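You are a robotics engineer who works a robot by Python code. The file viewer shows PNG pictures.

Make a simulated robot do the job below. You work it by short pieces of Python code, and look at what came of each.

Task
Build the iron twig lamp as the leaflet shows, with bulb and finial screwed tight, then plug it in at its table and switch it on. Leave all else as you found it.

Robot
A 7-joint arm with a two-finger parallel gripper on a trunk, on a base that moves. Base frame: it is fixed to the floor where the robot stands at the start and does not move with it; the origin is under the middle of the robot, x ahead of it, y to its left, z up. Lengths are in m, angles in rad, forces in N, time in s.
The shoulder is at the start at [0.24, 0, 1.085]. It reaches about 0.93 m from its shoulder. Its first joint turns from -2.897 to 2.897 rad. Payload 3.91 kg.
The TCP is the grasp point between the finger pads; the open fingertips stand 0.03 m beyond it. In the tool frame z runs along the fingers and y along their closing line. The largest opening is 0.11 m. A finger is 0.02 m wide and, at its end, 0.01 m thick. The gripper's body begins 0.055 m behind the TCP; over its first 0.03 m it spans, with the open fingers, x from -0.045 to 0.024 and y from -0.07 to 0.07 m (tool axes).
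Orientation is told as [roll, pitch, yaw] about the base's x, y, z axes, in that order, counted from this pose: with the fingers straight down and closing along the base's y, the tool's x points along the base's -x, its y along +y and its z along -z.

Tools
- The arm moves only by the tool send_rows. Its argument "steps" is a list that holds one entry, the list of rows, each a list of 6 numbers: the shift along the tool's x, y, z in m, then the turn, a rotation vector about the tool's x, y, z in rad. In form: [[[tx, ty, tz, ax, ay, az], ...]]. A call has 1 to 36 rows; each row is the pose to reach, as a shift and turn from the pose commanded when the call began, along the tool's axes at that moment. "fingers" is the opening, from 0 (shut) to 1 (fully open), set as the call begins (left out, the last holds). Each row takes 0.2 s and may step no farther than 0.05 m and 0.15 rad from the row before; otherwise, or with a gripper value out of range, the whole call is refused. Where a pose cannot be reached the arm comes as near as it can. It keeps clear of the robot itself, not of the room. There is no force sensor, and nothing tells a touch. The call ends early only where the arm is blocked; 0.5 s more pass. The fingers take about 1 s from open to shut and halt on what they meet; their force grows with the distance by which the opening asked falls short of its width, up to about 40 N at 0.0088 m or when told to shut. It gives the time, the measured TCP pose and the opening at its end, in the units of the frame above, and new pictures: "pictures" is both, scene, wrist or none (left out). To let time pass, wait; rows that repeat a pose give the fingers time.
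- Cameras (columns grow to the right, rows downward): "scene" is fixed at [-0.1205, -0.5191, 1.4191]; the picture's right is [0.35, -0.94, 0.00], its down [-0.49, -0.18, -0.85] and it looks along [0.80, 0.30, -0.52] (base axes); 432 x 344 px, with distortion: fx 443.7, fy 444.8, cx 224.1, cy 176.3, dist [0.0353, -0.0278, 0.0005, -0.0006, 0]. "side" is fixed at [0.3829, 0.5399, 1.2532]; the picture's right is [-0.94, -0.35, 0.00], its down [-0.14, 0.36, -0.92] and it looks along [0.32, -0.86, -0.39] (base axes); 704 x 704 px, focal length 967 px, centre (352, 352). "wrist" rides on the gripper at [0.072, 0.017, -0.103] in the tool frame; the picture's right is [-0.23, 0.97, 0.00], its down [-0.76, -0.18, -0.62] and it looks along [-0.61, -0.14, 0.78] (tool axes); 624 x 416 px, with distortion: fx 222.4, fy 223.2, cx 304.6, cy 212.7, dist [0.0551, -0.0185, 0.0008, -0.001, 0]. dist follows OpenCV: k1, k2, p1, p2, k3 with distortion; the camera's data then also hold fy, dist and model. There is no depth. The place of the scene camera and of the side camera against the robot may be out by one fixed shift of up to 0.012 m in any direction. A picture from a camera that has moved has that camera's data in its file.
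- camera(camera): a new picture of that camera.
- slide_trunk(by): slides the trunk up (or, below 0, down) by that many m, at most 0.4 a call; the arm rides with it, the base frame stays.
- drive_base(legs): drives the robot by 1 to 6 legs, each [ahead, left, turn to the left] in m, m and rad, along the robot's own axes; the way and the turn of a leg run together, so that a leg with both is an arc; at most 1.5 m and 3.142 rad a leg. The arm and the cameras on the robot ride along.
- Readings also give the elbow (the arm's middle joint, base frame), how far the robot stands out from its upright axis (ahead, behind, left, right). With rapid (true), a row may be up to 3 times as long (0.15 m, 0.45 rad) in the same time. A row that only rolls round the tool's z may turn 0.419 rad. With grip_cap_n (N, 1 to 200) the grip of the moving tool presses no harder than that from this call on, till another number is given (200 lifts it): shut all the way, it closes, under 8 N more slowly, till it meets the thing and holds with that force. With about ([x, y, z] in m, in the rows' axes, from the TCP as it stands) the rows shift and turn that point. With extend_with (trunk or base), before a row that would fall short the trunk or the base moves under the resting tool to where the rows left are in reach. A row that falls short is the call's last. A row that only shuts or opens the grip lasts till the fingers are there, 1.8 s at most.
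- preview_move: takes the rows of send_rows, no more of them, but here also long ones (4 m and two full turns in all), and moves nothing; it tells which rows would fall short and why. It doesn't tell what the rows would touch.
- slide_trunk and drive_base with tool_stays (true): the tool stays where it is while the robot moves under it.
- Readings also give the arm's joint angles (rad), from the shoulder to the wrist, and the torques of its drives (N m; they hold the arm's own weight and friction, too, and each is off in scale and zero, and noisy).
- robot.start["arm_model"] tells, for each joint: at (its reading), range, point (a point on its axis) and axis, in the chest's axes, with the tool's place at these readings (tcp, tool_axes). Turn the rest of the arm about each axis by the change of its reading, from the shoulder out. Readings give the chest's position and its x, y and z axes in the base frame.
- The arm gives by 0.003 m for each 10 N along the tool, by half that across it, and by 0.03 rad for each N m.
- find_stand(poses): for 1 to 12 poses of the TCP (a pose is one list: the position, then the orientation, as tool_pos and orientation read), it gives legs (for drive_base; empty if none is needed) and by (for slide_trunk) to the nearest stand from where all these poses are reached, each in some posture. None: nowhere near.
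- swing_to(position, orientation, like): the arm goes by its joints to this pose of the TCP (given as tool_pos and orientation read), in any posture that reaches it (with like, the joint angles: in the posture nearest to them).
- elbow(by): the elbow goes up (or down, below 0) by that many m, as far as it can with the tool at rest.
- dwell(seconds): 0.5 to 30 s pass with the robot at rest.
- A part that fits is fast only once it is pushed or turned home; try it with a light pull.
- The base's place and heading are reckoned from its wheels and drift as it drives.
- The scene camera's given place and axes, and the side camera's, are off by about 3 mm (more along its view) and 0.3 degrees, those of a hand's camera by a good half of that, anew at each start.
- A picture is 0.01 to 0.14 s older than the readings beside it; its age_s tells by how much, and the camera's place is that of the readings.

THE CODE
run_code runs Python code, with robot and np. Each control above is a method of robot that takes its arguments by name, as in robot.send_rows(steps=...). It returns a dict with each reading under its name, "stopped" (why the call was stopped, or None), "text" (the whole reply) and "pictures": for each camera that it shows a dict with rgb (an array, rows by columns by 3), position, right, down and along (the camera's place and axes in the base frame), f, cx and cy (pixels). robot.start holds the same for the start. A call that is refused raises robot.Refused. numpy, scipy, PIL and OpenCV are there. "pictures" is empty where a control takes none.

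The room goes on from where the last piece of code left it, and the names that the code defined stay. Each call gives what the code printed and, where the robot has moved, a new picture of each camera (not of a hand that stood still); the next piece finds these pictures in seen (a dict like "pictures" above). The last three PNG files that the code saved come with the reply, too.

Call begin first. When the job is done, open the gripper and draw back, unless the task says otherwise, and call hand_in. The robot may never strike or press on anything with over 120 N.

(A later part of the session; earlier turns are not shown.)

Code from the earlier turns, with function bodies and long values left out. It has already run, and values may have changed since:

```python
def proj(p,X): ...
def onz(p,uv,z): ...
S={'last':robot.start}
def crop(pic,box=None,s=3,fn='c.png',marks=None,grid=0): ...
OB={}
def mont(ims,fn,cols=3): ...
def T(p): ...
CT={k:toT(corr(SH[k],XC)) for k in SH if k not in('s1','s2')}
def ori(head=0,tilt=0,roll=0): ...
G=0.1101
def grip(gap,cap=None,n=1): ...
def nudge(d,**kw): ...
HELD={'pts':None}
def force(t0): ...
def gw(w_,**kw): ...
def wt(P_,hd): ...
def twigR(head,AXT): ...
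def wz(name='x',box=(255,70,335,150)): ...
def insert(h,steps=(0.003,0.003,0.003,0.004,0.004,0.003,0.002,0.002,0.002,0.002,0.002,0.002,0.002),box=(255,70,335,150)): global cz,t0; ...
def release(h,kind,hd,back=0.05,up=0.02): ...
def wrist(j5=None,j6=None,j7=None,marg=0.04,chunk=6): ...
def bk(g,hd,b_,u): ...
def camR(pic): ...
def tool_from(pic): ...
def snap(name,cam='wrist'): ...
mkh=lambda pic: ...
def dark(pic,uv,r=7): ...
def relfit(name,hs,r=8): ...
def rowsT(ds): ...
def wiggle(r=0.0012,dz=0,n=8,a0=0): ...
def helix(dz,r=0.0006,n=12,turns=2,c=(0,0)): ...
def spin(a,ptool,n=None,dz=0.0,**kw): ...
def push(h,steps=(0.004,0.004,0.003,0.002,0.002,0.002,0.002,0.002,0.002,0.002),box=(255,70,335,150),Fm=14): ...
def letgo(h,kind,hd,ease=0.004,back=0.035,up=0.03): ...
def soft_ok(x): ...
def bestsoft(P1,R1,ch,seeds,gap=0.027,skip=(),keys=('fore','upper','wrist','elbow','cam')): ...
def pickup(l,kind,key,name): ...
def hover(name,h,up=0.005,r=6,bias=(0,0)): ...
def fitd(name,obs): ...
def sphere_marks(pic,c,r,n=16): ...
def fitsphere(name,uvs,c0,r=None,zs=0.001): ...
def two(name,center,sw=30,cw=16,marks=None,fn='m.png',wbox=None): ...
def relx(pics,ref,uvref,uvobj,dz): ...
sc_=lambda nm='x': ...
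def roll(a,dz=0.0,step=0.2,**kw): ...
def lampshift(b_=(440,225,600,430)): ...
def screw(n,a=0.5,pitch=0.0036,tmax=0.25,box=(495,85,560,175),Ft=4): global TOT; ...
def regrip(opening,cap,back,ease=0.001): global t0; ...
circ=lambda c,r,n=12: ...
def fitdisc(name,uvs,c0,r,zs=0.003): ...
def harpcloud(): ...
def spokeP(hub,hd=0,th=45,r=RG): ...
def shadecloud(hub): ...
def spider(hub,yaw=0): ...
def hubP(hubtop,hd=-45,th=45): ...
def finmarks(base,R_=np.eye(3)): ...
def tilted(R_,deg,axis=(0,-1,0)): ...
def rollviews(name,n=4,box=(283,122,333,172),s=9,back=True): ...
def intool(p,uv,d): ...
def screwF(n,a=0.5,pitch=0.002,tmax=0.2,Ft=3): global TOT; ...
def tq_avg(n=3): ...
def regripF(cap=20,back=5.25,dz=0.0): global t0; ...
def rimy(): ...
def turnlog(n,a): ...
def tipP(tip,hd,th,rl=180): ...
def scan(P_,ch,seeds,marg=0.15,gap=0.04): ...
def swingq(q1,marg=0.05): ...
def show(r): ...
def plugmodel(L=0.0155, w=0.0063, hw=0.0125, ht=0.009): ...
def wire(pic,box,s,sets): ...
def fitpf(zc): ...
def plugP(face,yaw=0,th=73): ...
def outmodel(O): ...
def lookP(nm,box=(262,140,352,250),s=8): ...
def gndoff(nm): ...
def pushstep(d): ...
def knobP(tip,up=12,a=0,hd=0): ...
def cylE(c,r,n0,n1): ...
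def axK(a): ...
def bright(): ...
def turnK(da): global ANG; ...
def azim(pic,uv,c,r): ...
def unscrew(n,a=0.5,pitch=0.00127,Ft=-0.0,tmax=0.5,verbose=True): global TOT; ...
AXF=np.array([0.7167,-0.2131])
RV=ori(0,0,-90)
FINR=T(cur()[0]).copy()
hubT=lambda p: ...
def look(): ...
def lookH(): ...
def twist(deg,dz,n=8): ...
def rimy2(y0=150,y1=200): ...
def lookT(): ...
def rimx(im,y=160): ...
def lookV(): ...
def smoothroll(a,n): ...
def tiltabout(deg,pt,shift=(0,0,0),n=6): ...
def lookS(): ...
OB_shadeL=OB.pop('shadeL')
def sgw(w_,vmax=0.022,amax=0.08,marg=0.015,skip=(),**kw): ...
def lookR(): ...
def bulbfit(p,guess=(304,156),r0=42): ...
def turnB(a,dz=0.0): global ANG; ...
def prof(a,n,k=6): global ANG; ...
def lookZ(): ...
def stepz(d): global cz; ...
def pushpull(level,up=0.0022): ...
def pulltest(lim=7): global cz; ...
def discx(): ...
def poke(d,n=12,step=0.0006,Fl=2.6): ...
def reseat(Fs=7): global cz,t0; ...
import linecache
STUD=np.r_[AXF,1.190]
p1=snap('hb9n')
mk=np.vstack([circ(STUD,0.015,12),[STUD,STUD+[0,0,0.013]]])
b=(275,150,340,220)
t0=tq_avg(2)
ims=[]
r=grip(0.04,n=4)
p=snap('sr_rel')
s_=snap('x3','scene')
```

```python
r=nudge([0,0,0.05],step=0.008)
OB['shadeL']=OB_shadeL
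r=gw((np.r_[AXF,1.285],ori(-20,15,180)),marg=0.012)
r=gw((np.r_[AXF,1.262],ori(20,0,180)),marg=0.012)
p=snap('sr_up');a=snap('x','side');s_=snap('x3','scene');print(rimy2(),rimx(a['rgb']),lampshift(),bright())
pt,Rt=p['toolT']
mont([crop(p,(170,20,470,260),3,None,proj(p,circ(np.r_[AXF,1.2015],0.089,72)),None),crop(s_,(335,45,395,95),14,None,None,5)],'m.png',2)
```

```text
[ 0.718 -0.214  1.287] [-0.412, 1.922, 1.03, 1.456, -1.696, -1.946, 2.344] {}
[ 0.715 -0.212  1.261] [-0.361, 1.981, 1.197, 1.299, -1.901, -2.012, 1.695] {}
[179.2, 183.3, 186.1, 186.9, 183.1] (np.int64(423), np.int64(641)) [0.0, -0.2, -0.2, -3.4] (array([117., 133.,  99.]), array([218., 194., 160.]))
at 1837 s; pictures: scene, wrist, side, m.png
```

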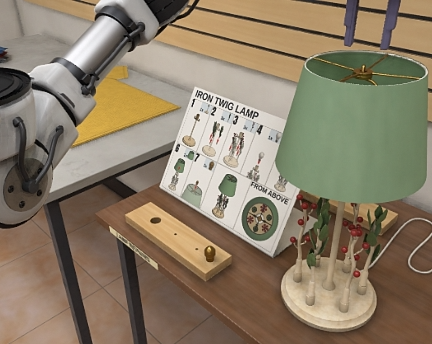

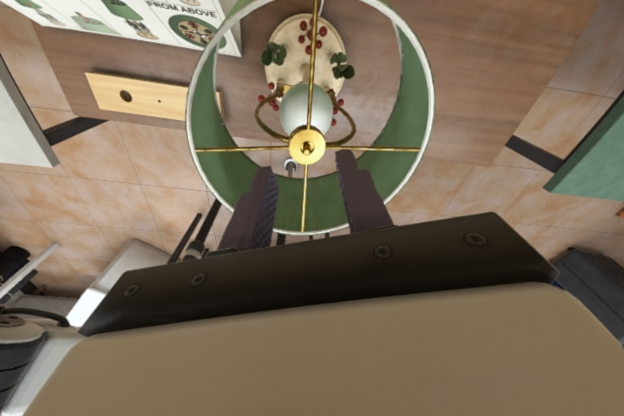

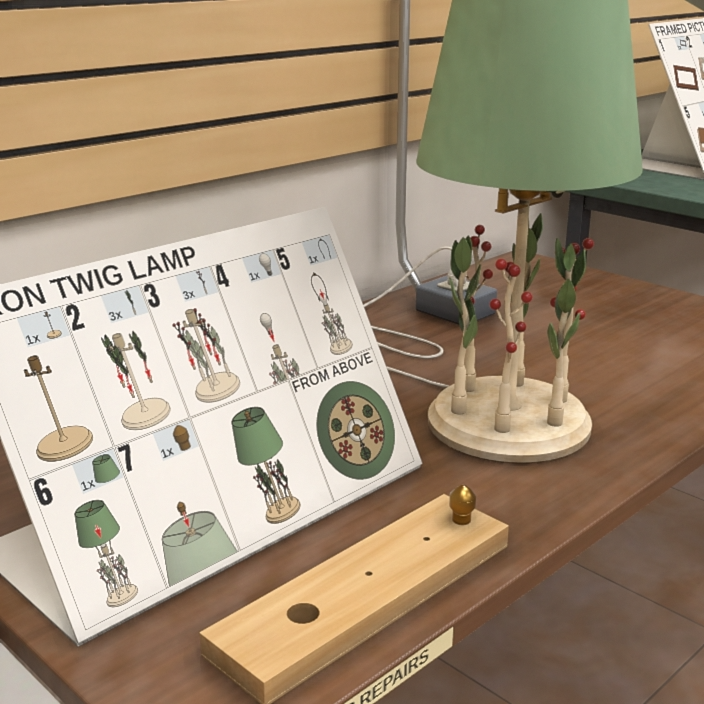

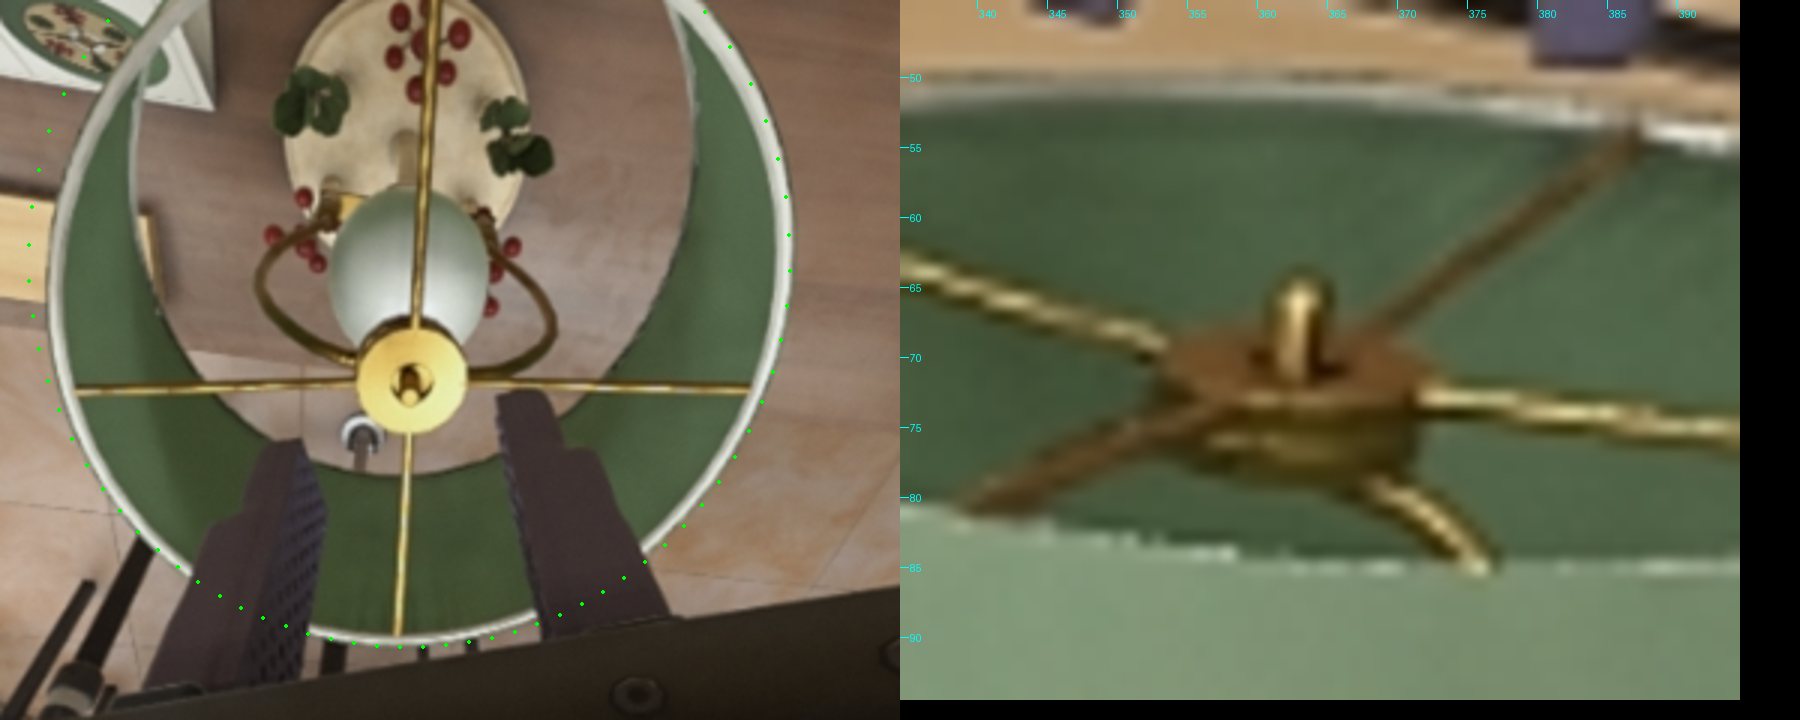

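```python
OB.pop('shadeL')
r=gw((np.r_[AXF+[0.0003,-0.001],1.235],ori(20,0,180)),marg=0.0,skip=('harpL',),step=0.01,fingers=0.036/G)
OB['shadeL']=OB_shadeL
p=snap('hv0n');pt,Rt=p['toolT'];print(pt,Rt[:,2],CT['hv0']['toolT'][0])
ax=np.r_[pt[:2]+Rt[:2,2]*0.04,1.1935]
s_=snap('x3','scene')
mont([crop(p,(265,120,345,200),11,None,proj(p,spider(ax,np.radians(3))),5),crop(s_,(335,40,395,100),15,None,None,5)],'m.png',2)
```

```text
[ 0.717 -0.216  1.234] [-0.377, 1.944, 1.223, 1.358, -1.888, -1.969, 1.674] {}
[ 0.7174 -0.2159  1.234 ] [-0.0002  0.0009 -1.    ] [ 0.717  -0.215   1.2331]
at 1839 s; pictures: scene, wrist, side, m.png
```

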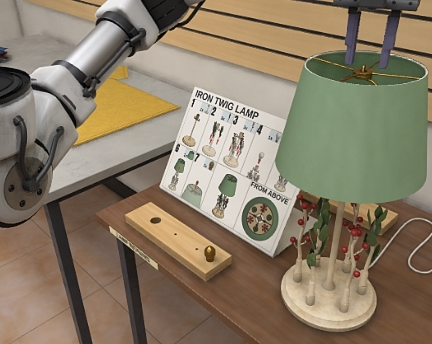

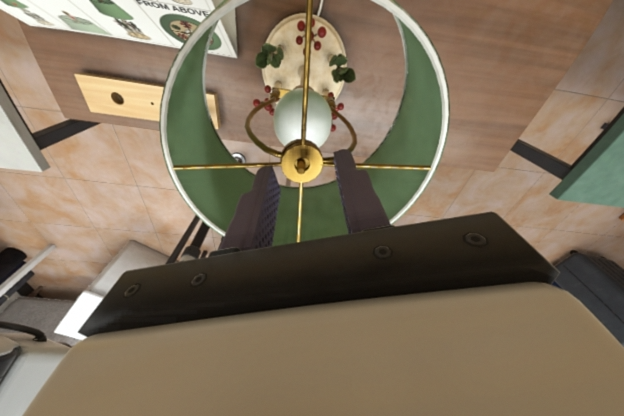

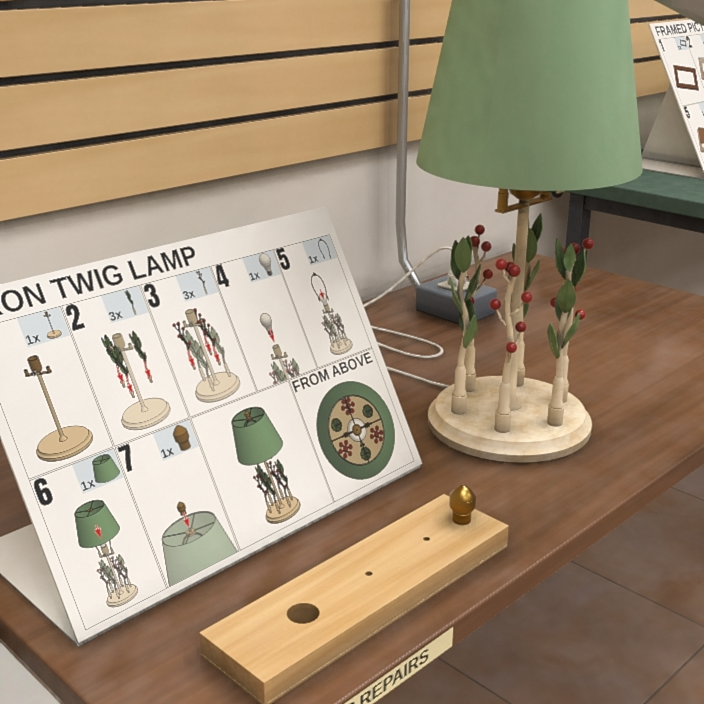

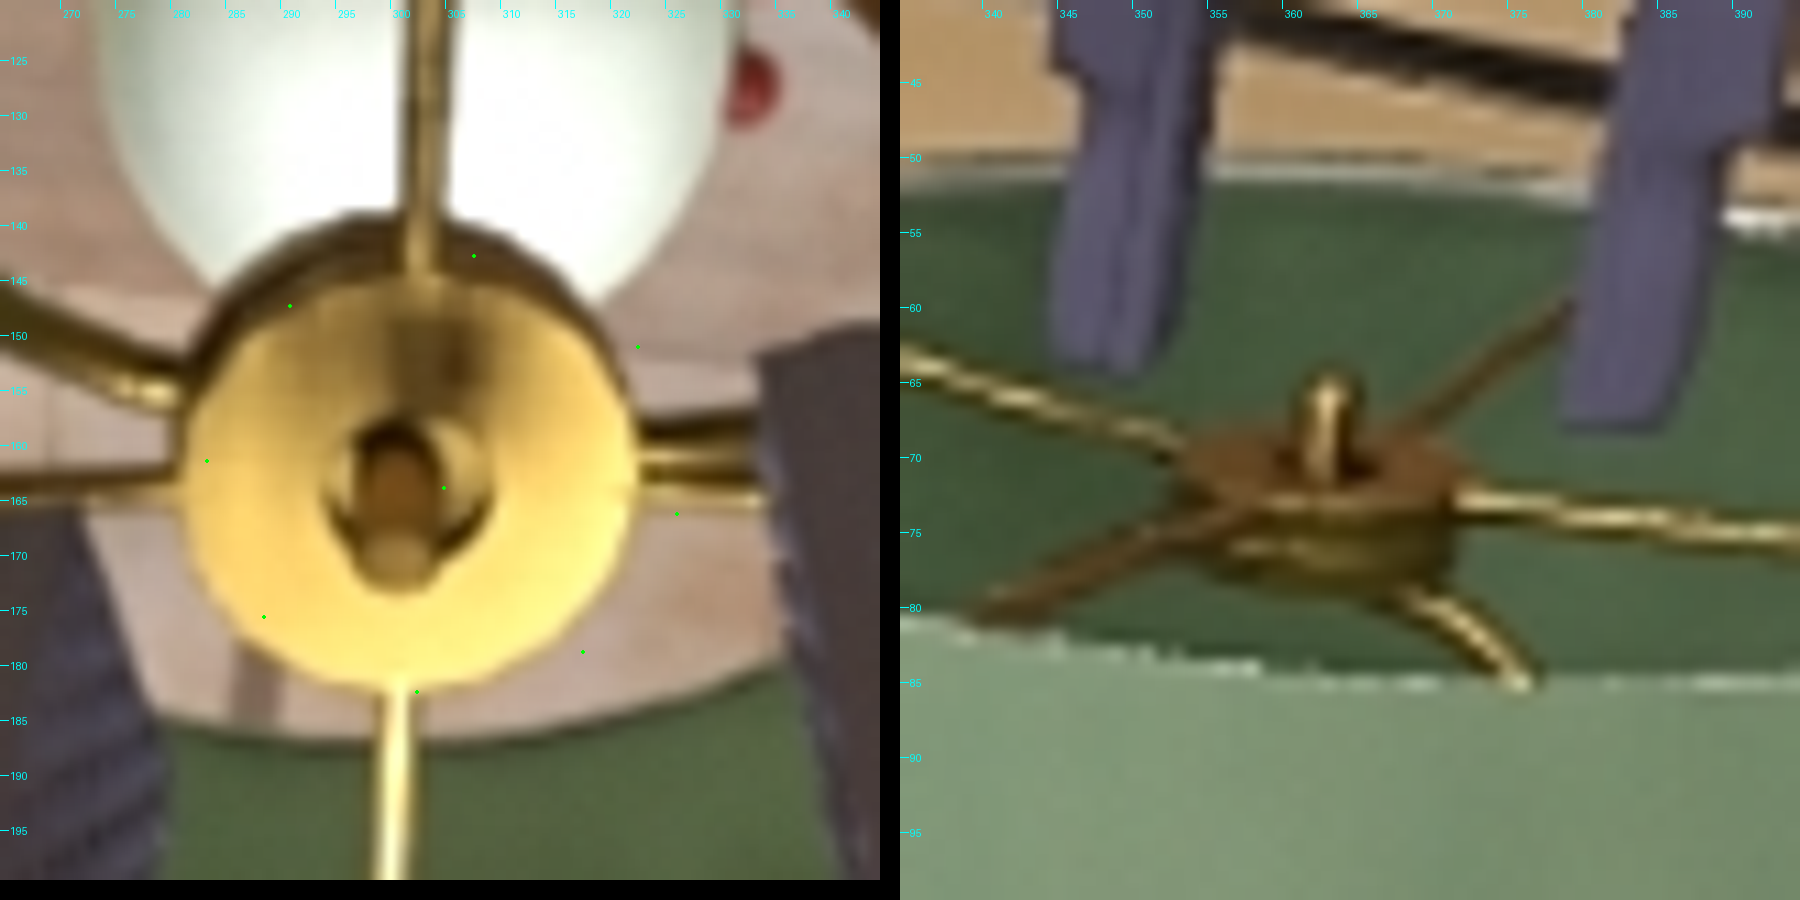

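```python
X=onz(p,np.array([301.6,163.3]),1.1935);d=X-ax;print(X,d)
r=nudge([d[0],d[1],0]);j0=S['last']['joint angles'][6]
r=roll(-np.radians(28),step=0.2)
p=snap('hv1n');pt,Rt=p['toolT'];print(pt,Rt[:,2],'closing dir',np.degrees(np.arctan2(Rt[1,1],Rt[0,1])),r['joint angles'])
ax=np.r_[pt[:2]+Rt[:2,2]*0.04,1.1935]
s_=snap('x3','scene')
mont([crop(p,(265,120,345,200),11,None,proj(p,spider(ax,np.radians(3))),5),crop(s_,(335,40,395,100),15,None,None,5)],'m.png',2)
```

```text
[ 0.7175 -0.2136  1.1935] [0.0001 0.0023 0.    ]
[ 0.718  -0.2148  1.2352] [ 0.0001  0.0022 -1.    ] closing dir -41.98708394338698 [-0.396, 1.988, 1.271, 1.358, -1.937, -1.929, 1.208]
at 1840 s; pictures: scene, wrist, side, m.png
```

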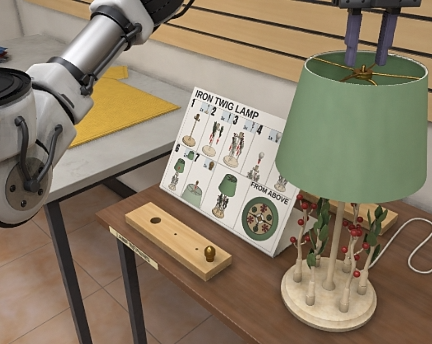

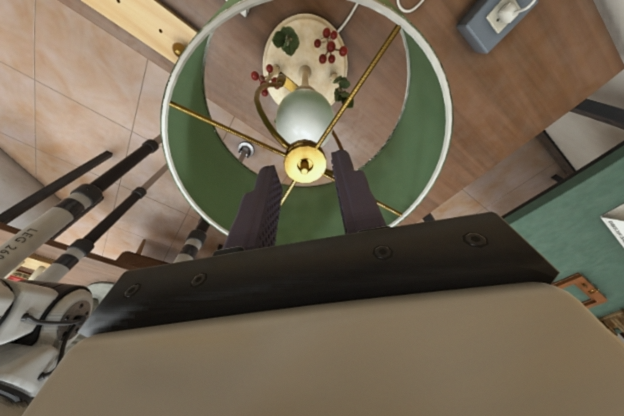

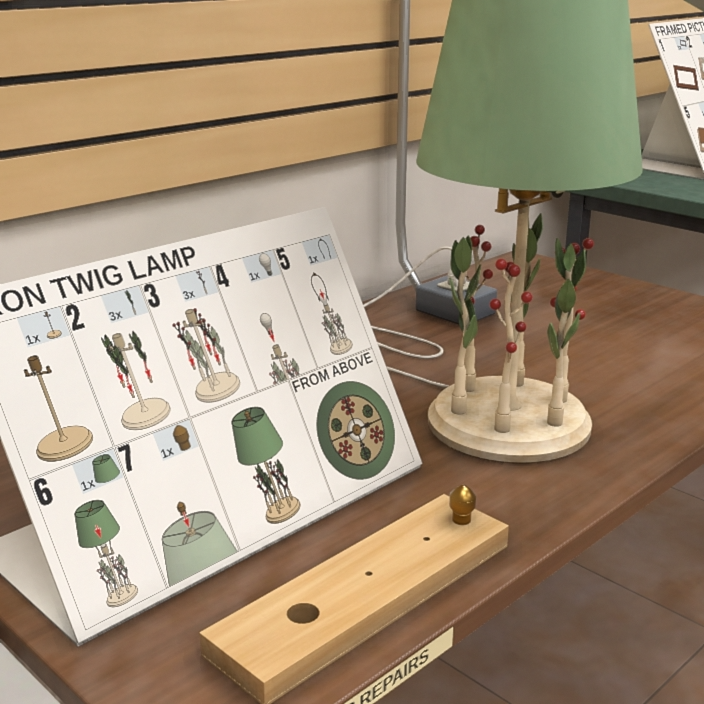

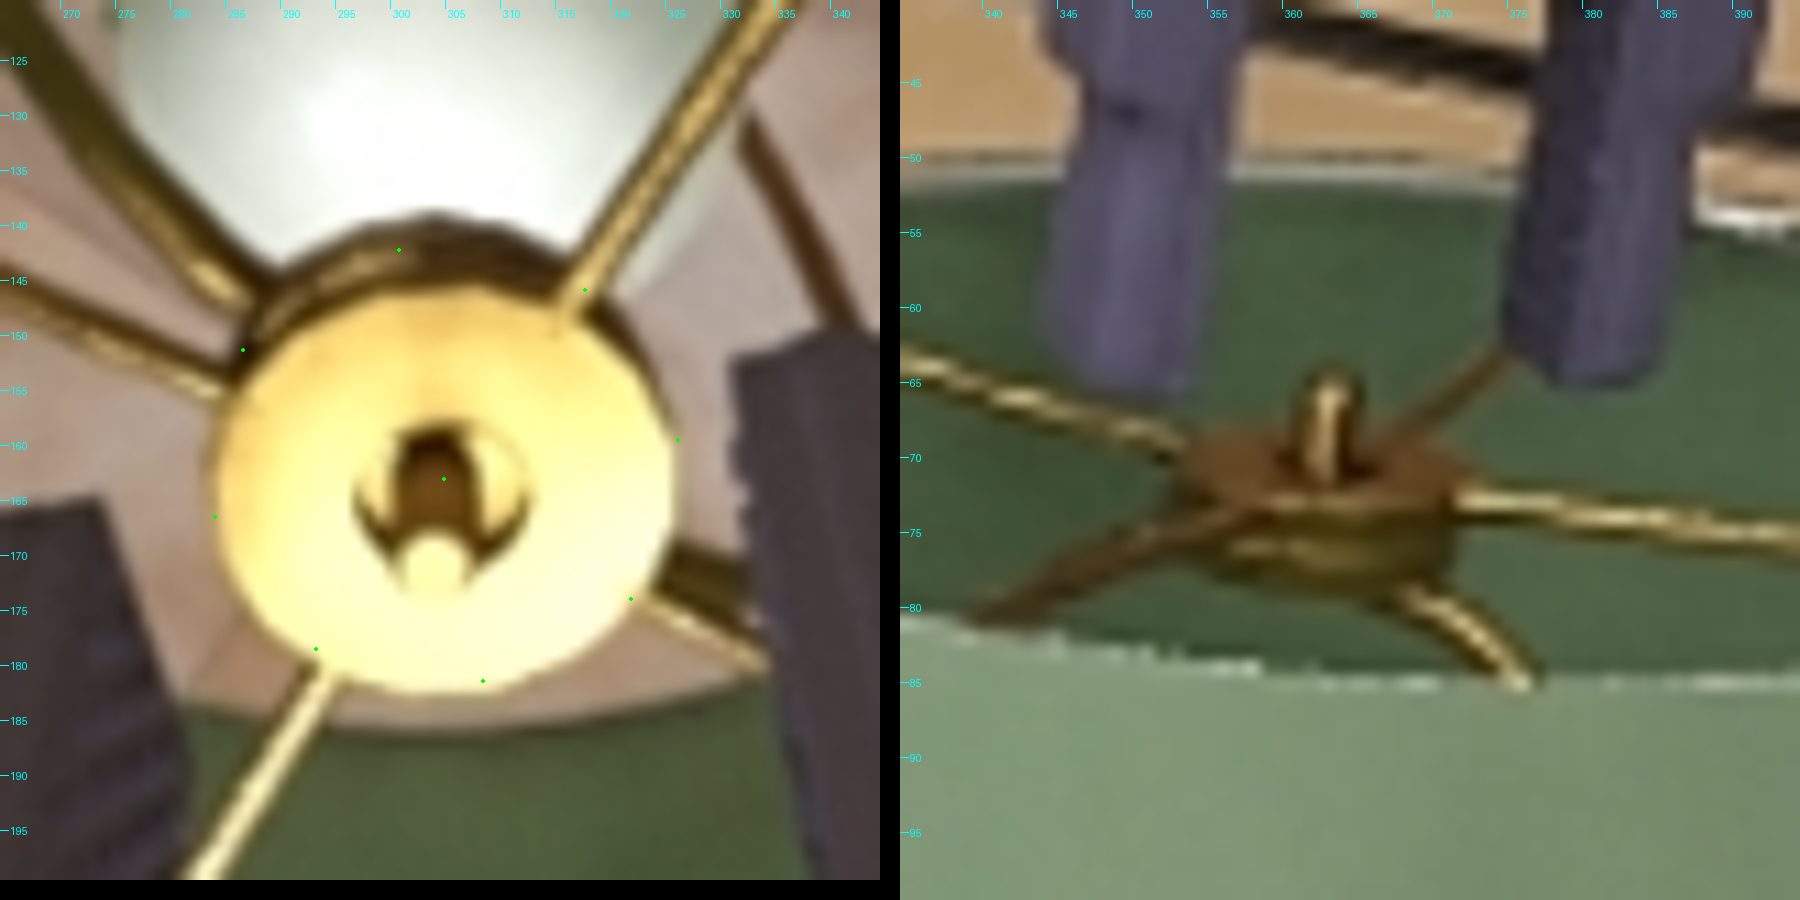

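```python
t0=tq_avg(2);ims=[]
r=nudge([0,0,-0.0128],step=0.004);lookV()
r=grip(0.0292,cap=3,n=4);lookV()
r=grip(0.036,n=3);lookV()
mont(ims,'m.png',2)
```

```text
0.0354 [ 0.7165 -0.2131  1.2221] [0.5 0.4 0.1] [179.2, 183.3, 186.1, 187.0, 183.1] (np.int64(425), np.int64(641))
0.0298 [ 0.7164 -0.2131  1.2222] [ 0.4  0.  -0.2] [180.2, 183.7, 186.3, 187.0, 183.7] (np.int64(413), np.int64(646))
0.0359 [ 0.7164 -0.2131  1.2222] [ 0.5  0.1 -0.5] [180.3, 183.7, 186.4, 187.1, 183.7] (np.int64(414), np.int64(646))
at 1846 s; pictures: scene, wrist, side, m.png
```

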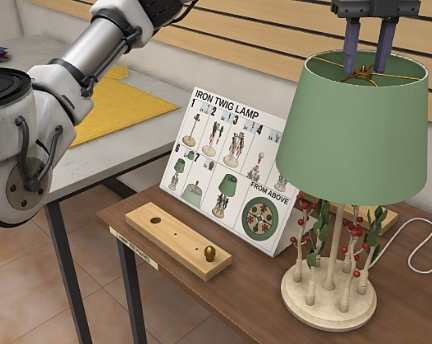

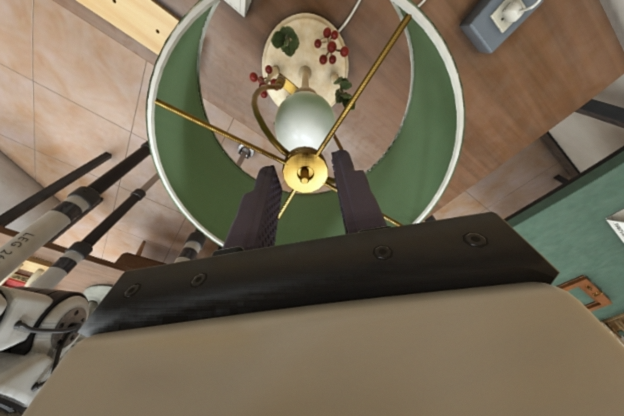

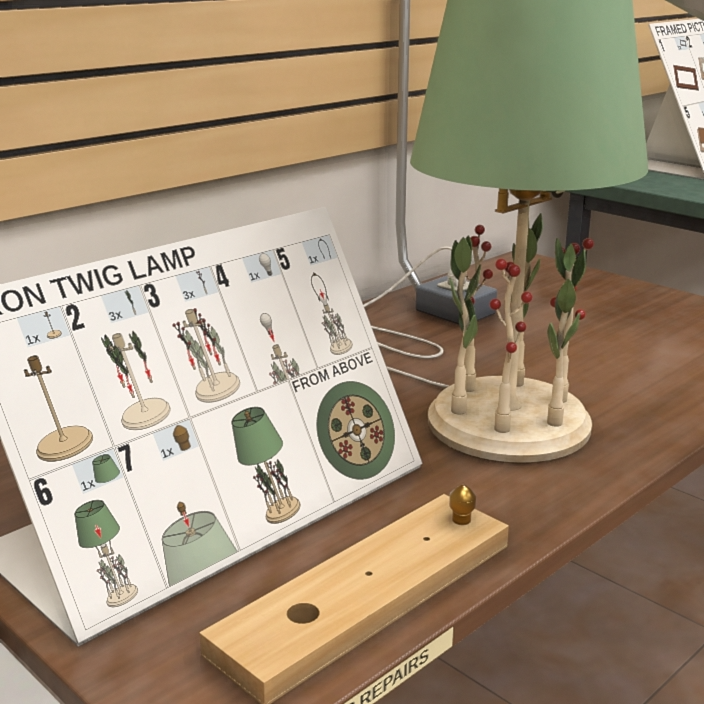

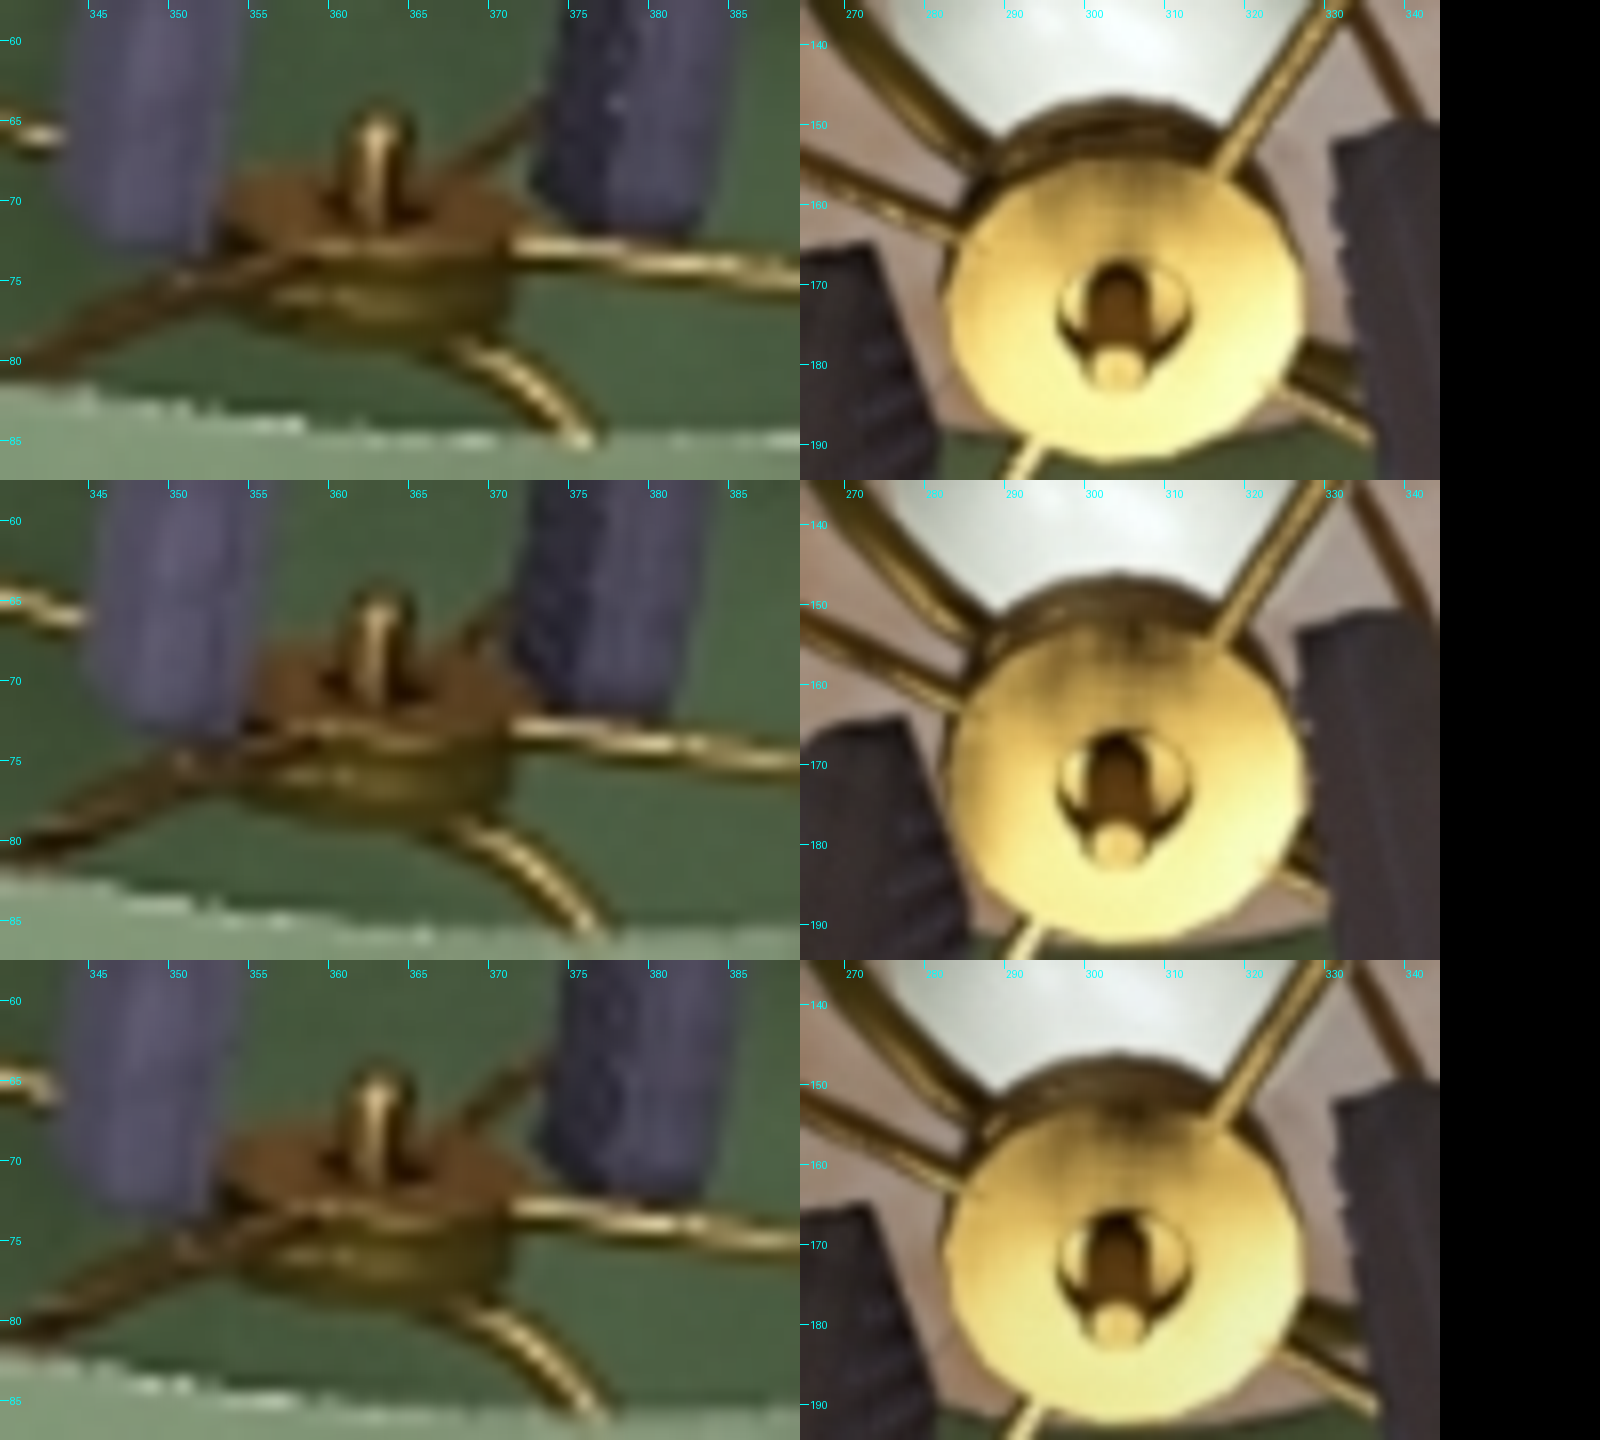

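```python
r=nudge([0,0,0.04],step=0.008);print(T(r['tool_pos']))
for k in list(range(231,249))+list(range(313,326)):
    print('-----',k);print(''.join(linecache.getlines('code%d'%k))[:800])
```

```text
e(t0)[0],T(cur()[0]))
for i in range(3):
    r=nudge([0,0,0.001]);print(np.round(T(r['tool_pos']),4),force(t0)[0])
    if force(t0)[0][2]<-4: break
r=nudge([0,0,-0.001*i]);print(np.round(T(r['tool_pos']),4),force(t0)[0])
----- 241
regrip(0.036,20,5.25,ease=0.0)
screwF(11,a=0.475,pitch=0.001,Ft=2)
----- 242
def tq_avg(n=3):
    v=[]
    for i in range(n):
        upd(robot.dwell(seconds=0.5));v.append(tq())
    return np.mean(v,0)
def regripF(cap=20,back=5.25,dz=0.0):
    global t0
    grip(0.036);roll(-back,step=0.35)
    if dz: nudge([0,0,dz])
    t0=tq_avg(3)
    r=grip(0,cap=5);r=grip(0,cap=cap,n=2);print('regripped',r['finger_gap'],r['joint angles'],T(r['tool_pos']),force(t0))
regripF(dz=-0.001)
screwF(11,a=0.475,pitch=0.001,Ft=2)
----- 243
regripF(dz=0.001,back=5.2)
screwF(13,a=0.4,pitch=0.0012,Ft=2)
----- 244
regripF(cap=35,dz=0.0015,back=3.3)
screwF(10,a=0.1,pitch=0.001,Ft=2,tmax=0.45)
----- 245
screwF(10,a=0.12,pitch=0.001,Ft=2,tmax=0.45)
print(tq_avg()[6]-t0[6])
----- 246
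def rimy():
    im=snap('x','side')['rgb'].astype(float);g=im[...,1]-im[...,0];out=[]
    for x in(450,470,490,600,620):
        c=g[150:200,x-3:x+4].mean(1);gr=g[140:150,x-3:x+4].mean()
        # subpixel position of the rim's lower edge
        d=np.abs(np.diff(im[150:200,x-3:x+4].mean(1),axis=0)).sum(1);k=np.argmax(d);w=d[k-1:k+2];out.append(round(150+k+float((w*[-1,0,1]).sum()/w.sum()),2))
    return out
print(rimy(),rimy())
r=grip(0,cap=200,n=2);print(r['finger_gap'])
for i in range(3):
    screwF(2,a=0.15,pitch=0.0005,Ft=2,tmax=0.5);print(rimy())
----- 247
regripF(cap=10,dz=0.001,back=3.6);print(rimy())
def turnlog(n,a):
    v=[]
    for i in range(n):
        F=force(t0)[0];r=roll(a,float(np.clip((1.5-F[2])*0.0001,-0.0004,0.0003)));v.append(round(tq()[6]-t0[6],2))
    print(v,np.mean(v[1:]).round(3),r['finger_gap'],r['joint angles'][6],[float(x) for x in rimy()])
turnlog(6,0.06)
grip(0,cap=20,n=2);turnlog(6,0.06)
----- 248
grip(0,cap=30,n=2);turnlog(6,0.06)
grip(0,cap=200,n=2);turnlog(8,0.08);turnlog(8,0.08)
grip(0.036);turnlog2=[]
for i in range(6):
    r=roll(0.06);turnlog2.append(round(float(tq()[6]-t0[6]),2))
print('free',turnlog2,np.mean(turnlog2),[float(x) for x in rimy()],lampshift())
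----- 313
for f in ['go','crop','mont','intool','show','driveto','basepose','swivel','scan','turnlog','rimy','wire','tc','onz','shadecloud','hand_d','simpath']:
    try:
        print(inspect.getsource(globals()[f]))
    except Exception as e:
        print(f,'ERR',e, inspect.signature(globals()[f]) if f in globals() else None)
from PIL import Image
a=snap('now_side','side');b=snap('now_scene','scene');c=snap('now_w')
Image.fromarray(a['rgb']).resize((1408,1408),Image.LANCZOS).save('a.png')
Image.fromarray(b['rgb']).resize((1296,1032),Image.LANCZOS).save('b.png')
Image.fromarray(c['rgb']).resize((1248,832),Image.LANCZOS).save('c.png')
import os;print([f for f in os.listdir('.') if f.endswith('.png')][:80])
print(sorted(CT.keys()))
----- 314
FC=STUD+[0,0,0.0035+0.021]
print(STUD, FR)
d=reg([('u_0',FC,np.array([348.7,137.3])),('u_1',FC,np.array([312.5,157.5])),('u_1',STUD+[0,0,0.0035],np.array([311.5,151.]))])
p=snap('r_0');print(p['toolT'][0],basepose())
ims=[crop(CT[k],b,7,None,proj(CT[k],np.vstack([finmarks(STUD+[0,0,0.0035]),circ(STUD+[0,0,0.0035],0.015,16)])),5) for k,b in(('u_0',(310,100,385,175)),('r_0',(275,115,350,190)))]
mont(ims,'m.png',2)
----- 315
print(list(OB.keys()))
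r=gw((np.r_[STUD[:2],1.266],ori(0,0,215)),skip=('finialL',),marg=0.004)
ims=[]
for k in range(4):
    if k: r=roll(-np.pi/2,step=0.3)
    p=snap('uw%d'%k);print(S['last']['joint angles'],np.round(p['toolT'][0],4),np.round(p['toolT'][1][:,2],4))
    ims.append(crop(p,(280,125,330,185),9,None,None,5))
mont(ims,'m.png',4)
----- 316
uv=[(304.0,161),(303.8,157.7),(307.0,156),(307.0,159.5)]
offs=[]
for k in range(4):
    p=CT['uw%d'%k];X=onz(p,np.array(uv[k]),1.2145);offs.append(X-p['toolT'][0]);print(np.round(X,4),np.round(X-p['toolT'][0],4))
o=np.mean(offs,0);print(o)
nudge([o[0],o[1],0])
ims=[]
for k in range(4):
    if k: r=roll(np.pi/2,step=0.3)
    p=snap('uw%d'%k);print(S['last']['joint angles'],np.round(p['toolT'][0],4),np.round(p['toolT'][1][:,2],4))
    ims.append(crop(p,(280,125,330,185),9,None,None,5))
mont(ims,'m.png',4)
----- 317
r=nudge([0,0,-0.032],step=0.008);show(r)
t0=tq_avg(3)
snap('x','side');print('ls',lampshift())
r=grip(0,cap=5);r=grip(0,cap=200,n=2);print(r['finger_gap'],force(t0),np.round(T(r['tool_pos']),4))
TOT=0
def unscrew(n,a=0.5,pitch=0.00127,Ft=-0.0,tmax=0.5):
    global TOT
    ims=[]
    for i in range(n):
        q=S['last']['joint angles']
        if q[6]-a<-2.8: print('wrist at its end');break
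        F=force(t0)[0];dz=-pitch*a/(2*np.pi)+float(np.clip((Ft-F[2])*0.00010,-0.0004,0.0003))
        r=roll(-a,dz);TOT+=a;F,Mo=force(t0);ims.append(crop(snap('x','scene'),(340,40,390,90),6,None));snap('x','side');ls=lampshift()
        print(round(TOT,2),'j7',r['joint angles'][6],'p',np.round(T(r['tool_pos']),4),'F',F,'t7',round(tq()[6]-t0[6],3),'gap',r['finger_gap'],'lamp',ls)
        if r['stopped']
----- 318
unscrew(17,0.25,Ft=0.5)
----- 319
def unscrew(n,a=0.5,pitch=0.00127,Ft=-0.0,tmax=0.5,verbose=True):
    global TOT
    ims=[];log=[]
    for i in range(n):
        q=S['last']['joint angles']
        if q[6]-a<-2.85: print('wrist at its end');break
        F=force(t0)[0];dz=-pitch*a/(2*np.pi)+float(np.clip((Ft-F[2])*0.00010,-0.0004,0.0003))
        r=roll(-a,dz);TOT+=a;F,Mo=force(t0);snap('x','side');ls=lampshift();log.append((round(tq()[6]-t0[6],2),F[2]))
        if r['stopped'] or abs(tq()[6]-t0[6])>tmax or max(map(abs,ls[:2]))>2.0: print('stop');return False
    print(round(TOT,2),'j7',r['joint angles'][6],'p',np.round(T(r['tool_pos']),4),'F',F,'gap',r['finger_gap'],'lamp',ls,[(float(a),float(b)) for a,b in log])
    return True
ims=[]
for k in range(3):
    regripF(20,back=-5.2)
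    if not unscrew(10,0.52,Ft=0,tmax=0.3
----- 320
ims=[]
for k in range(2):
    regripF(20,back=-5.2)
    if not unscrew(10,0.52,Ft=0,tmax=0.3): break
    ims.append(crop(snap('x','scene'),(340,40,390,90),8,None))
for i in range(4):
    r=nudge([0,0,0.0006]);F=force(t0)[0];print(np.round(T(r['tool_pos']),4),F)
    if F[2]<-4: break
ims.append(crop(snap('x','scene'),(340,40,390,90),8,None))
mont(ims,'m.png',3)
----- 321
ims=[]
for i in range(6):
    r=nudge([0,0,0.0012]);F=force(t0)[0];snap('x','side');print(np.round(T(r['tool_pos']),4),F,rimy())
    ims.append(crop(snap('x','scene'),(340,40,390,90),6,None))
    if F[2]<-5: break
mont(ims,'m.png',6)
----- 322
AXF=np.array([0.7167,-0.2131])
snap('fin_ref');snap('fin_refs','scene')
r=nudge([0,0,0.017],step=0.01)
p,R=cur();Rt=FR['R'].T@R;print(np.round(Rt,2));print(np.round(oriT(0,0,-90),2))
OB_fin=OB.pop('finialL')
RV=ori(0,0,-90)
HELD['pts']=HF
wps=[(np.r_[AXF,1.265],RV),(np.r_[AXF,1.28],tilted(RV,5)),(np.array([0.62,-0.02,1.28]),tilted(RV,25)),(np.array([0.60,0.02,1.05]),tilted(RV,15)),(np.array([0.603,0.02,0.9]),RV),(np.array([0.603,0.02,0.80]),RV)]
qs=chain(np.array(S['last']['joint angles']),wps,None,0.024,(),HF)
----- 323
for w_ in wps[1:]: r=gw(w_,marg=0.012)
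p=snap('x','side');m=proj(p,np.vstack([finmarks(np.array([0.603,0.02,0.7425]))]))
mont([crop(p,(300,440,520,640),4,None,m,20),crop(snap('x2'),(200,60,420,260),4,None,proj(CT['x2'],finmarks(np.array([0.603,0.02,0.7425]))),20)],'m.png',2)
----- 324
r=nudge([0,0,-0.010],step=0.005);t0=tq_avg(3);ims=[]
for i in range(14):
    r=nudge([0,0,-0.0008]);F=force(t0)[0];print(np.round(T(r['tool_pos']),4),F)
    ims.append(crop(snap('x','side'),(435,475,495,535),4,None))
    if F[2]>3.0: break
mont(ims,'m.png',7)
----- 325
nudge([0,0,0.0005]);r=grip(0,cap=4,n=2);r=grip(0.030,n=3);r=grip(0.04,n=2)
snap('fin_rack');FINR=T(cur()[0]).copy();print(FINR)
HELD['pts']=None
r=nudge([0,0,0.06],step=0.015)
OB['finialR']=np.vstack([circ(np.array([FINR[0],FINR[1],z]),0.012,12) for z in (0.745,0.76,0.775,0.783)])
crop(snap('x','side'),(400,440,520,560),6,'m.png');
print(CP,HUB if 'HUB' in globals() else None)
at 1848 s; pictures: scene, wrist, side
```

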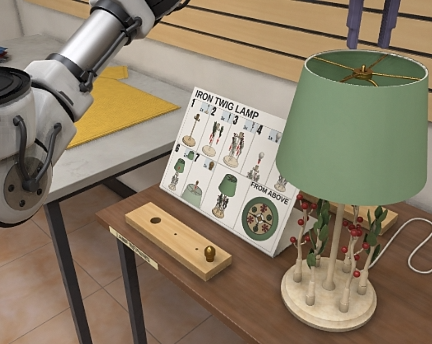

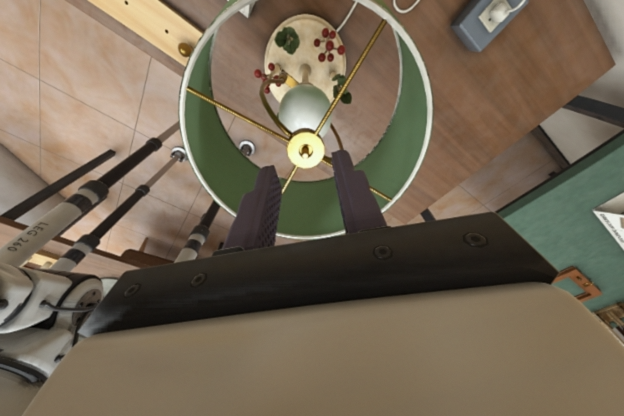

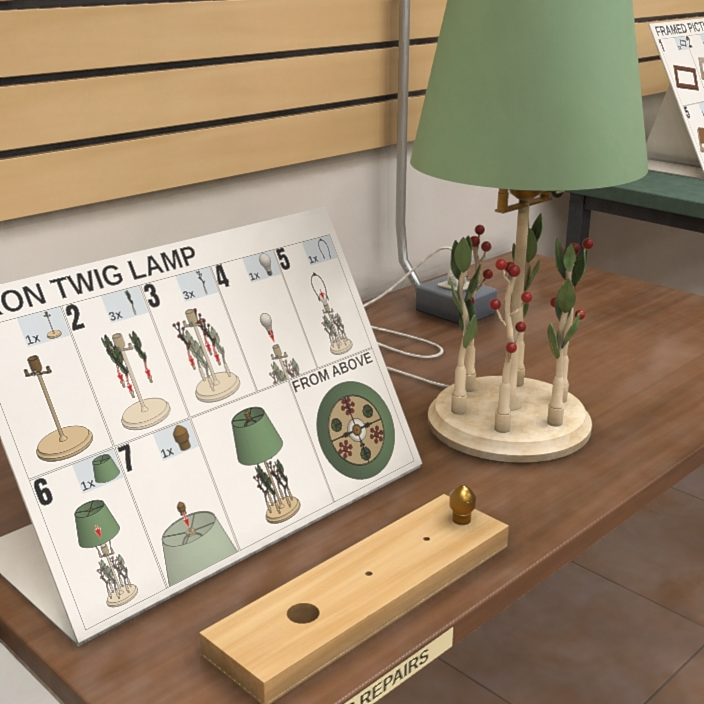

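```python
r=nudge([0,0,-0.016],step=0.008);print(T(r['tool_pos']),r['joint angles'])
ims=[]
for k in range(3):
    if k: r=roll(-np.pi/2,step=0.3)
    p=snap('sv_%d'%k);print(S['last']['joint angles'],np.round(p['toolT'][0],4),np.round(p['toolT'][1][:,2],4))
    ims.append(crop(p,(285,135,325,180),15,None,None,5))
mont(ims,'m.png',3)
```

```text
[ 0.7194 -0.2119  1.2468] [-0.387, 1.995, 1.257, 1.33, -1.936, -1.951, 1.218]
[-0.387, 1.995, 1.257, 1.33, -1.936, -1.951, 1.218] [ 0.7177 -0.2123  1.2465] [ 0.0006  0.0013 -1.    ]
[-0.412, 2.093, 1.375, 1.326, -2.049, -1.861, -0.312] [ 0.7186 -0.2141  1.2457] [ 0.0015  0.002  -1.    ]
[-0.41, 2.08, 1.358, 1.33, -2.037, -1.871, -1.892] [ 0.7174 -0.2133  1.2457] [ 0.002  0.002 -1.   ]
at 1852 s; pictures: scene, wrist, side, m.png
```

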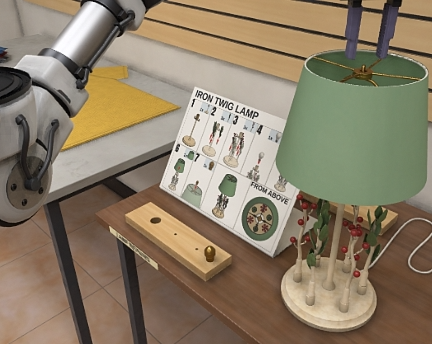

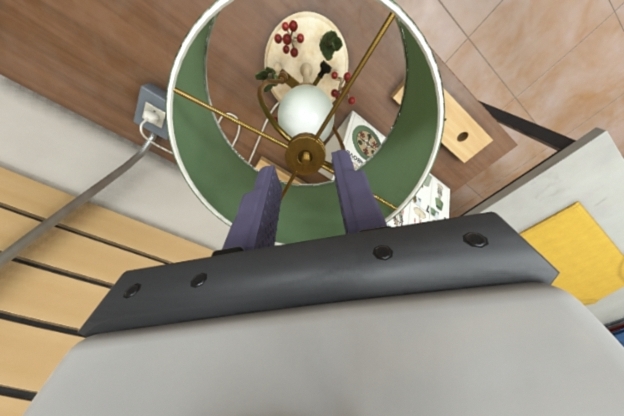

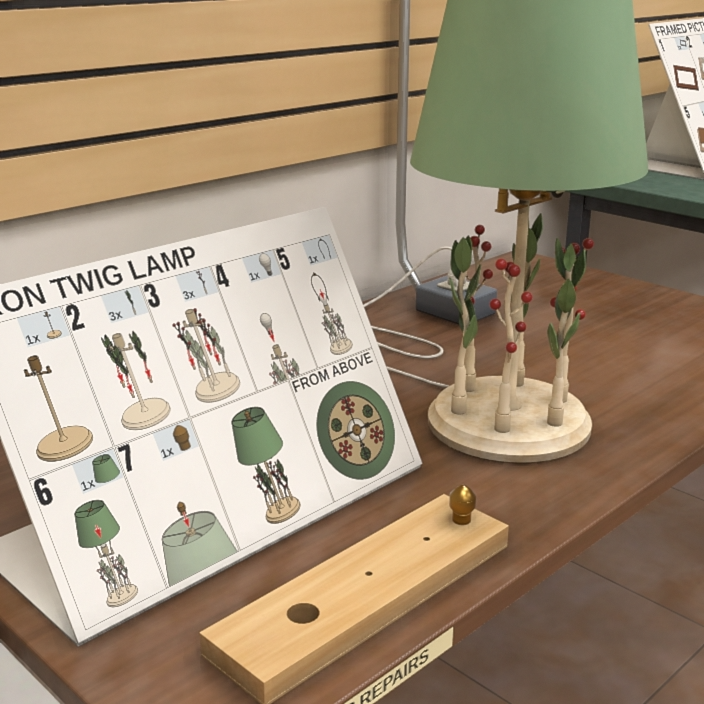

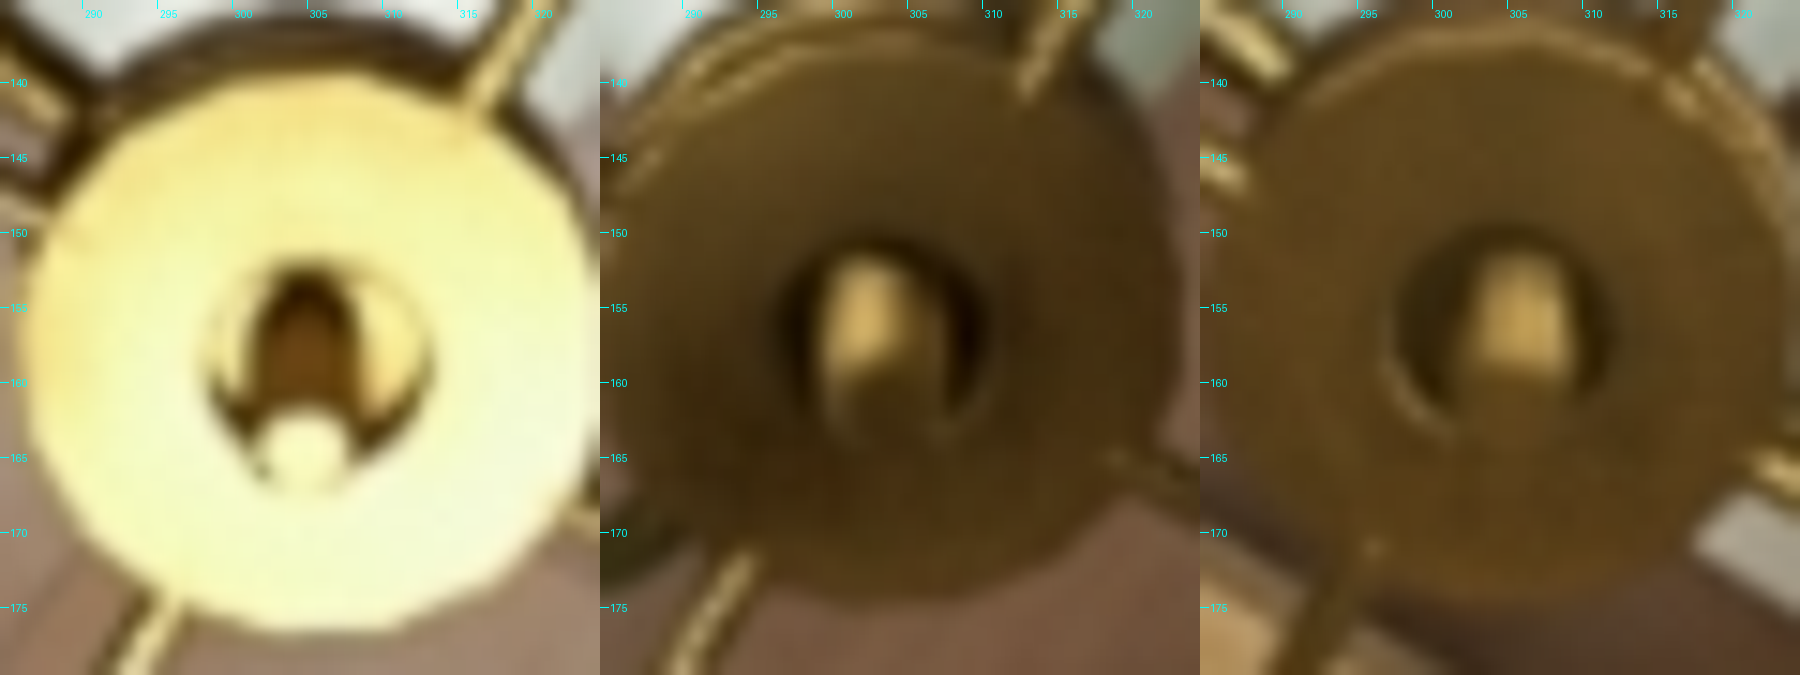

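```python
uv=[(304.7,164.5),(303.5,162),(305.3,162.2)]
Xs=[]
for k in range(3):
    p=CT['sv_%d'%k];X=onz(p,np.array(uv[k]),1.203);Xs.append(X);print(np.round(X,4),np.round(X-p['toolT'][0],4))
AX2=(Xs[0][:2]+Xs[2][:2])/2*0.7+0.3*Xs[1][:2];print(AX2)
r=gw((np.r_[AX2,1.2465],RV),marg=0.004);p=snap('sv_3');print(p['toolT'][0])
i3=crop(p,(285,135,325,180),15,None,None,5)
wps=[(np.r_[AXF,1.265],RV),(np.r_[AXF,1.28],tilted(RV,5)),(np.array([0.62,-0.02,1.28]),tilted(RV,25)),(np.array([0.60,0.02,1.05]),tilted(RV,15)),(np.array([0.603,0.02,0.9]),RV),(np.r_[FINR[:2],0.825],RV)]
for w_ in wps: r=gw(w_,marg=0.010,fingers=0.04/G)
p=snap('fr_a');print(p['toolT'][0],FINR)
mont([i3,crop(p,(275,115,335,185),10,None,proj(p,finmarks(np.r_[FINR[:2],0.7425])),5)],'m.png',2)
```

```text
[ 0.716  -0.2133  1.203 ] [-0.0017 -0.001  -0.0435]
[ 0.7177 -0.2143  1.203 ] [-0.0009 -0.0002 -0.0427]
[ 0.7171 -0.213   1.203 ] [-0.0002  0.0003 -0.0427]
[ 0.7169 -0.2135]
[ 0.716 -0.213  1.248] [-0.421, 2.096, 1.372, 1.34, -2.056, -1.85, -2.616] {'finger': (0.023, 'harpL')}
[ 0.7148 -0.2122  1.2468]
[ 0.717 -0.214  1.263] [-0.396, 2.115, 1.367, 1.285, -2.061, -1.892, -2.597] {}
[ 0.716 -0.212  1.281] [-0.433, 2.145, 1.328, 1.328, -2.025, -1.852, -2.606] {}
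[ 0.619 -0.02   1.28 ] [-1.166, 1.955, 0.85, 2.016, -1.878, -1.772, -2.599] {}
[0.6  0.02 1.05] [-1.321, 1.637, 1.271, 2.351, -1.606, -1.602, -2.613] {}
[0.601 0.019 0.902] [-1.236, 1.477, 1.653, 2.218, -1.449, -1.566, -2.562] {}
[0.604 0.018 0.822] [-1.225, 1.391, 1.826, 2.155, -1.283, -1.466, -2.543] {'finger': (0.013, 'finialR')}
[0.602  0.0191 0.8241] [0.6025 0.0188 0.7796]
at 1861 s; pictures: scene, wrist, side, m.png
```

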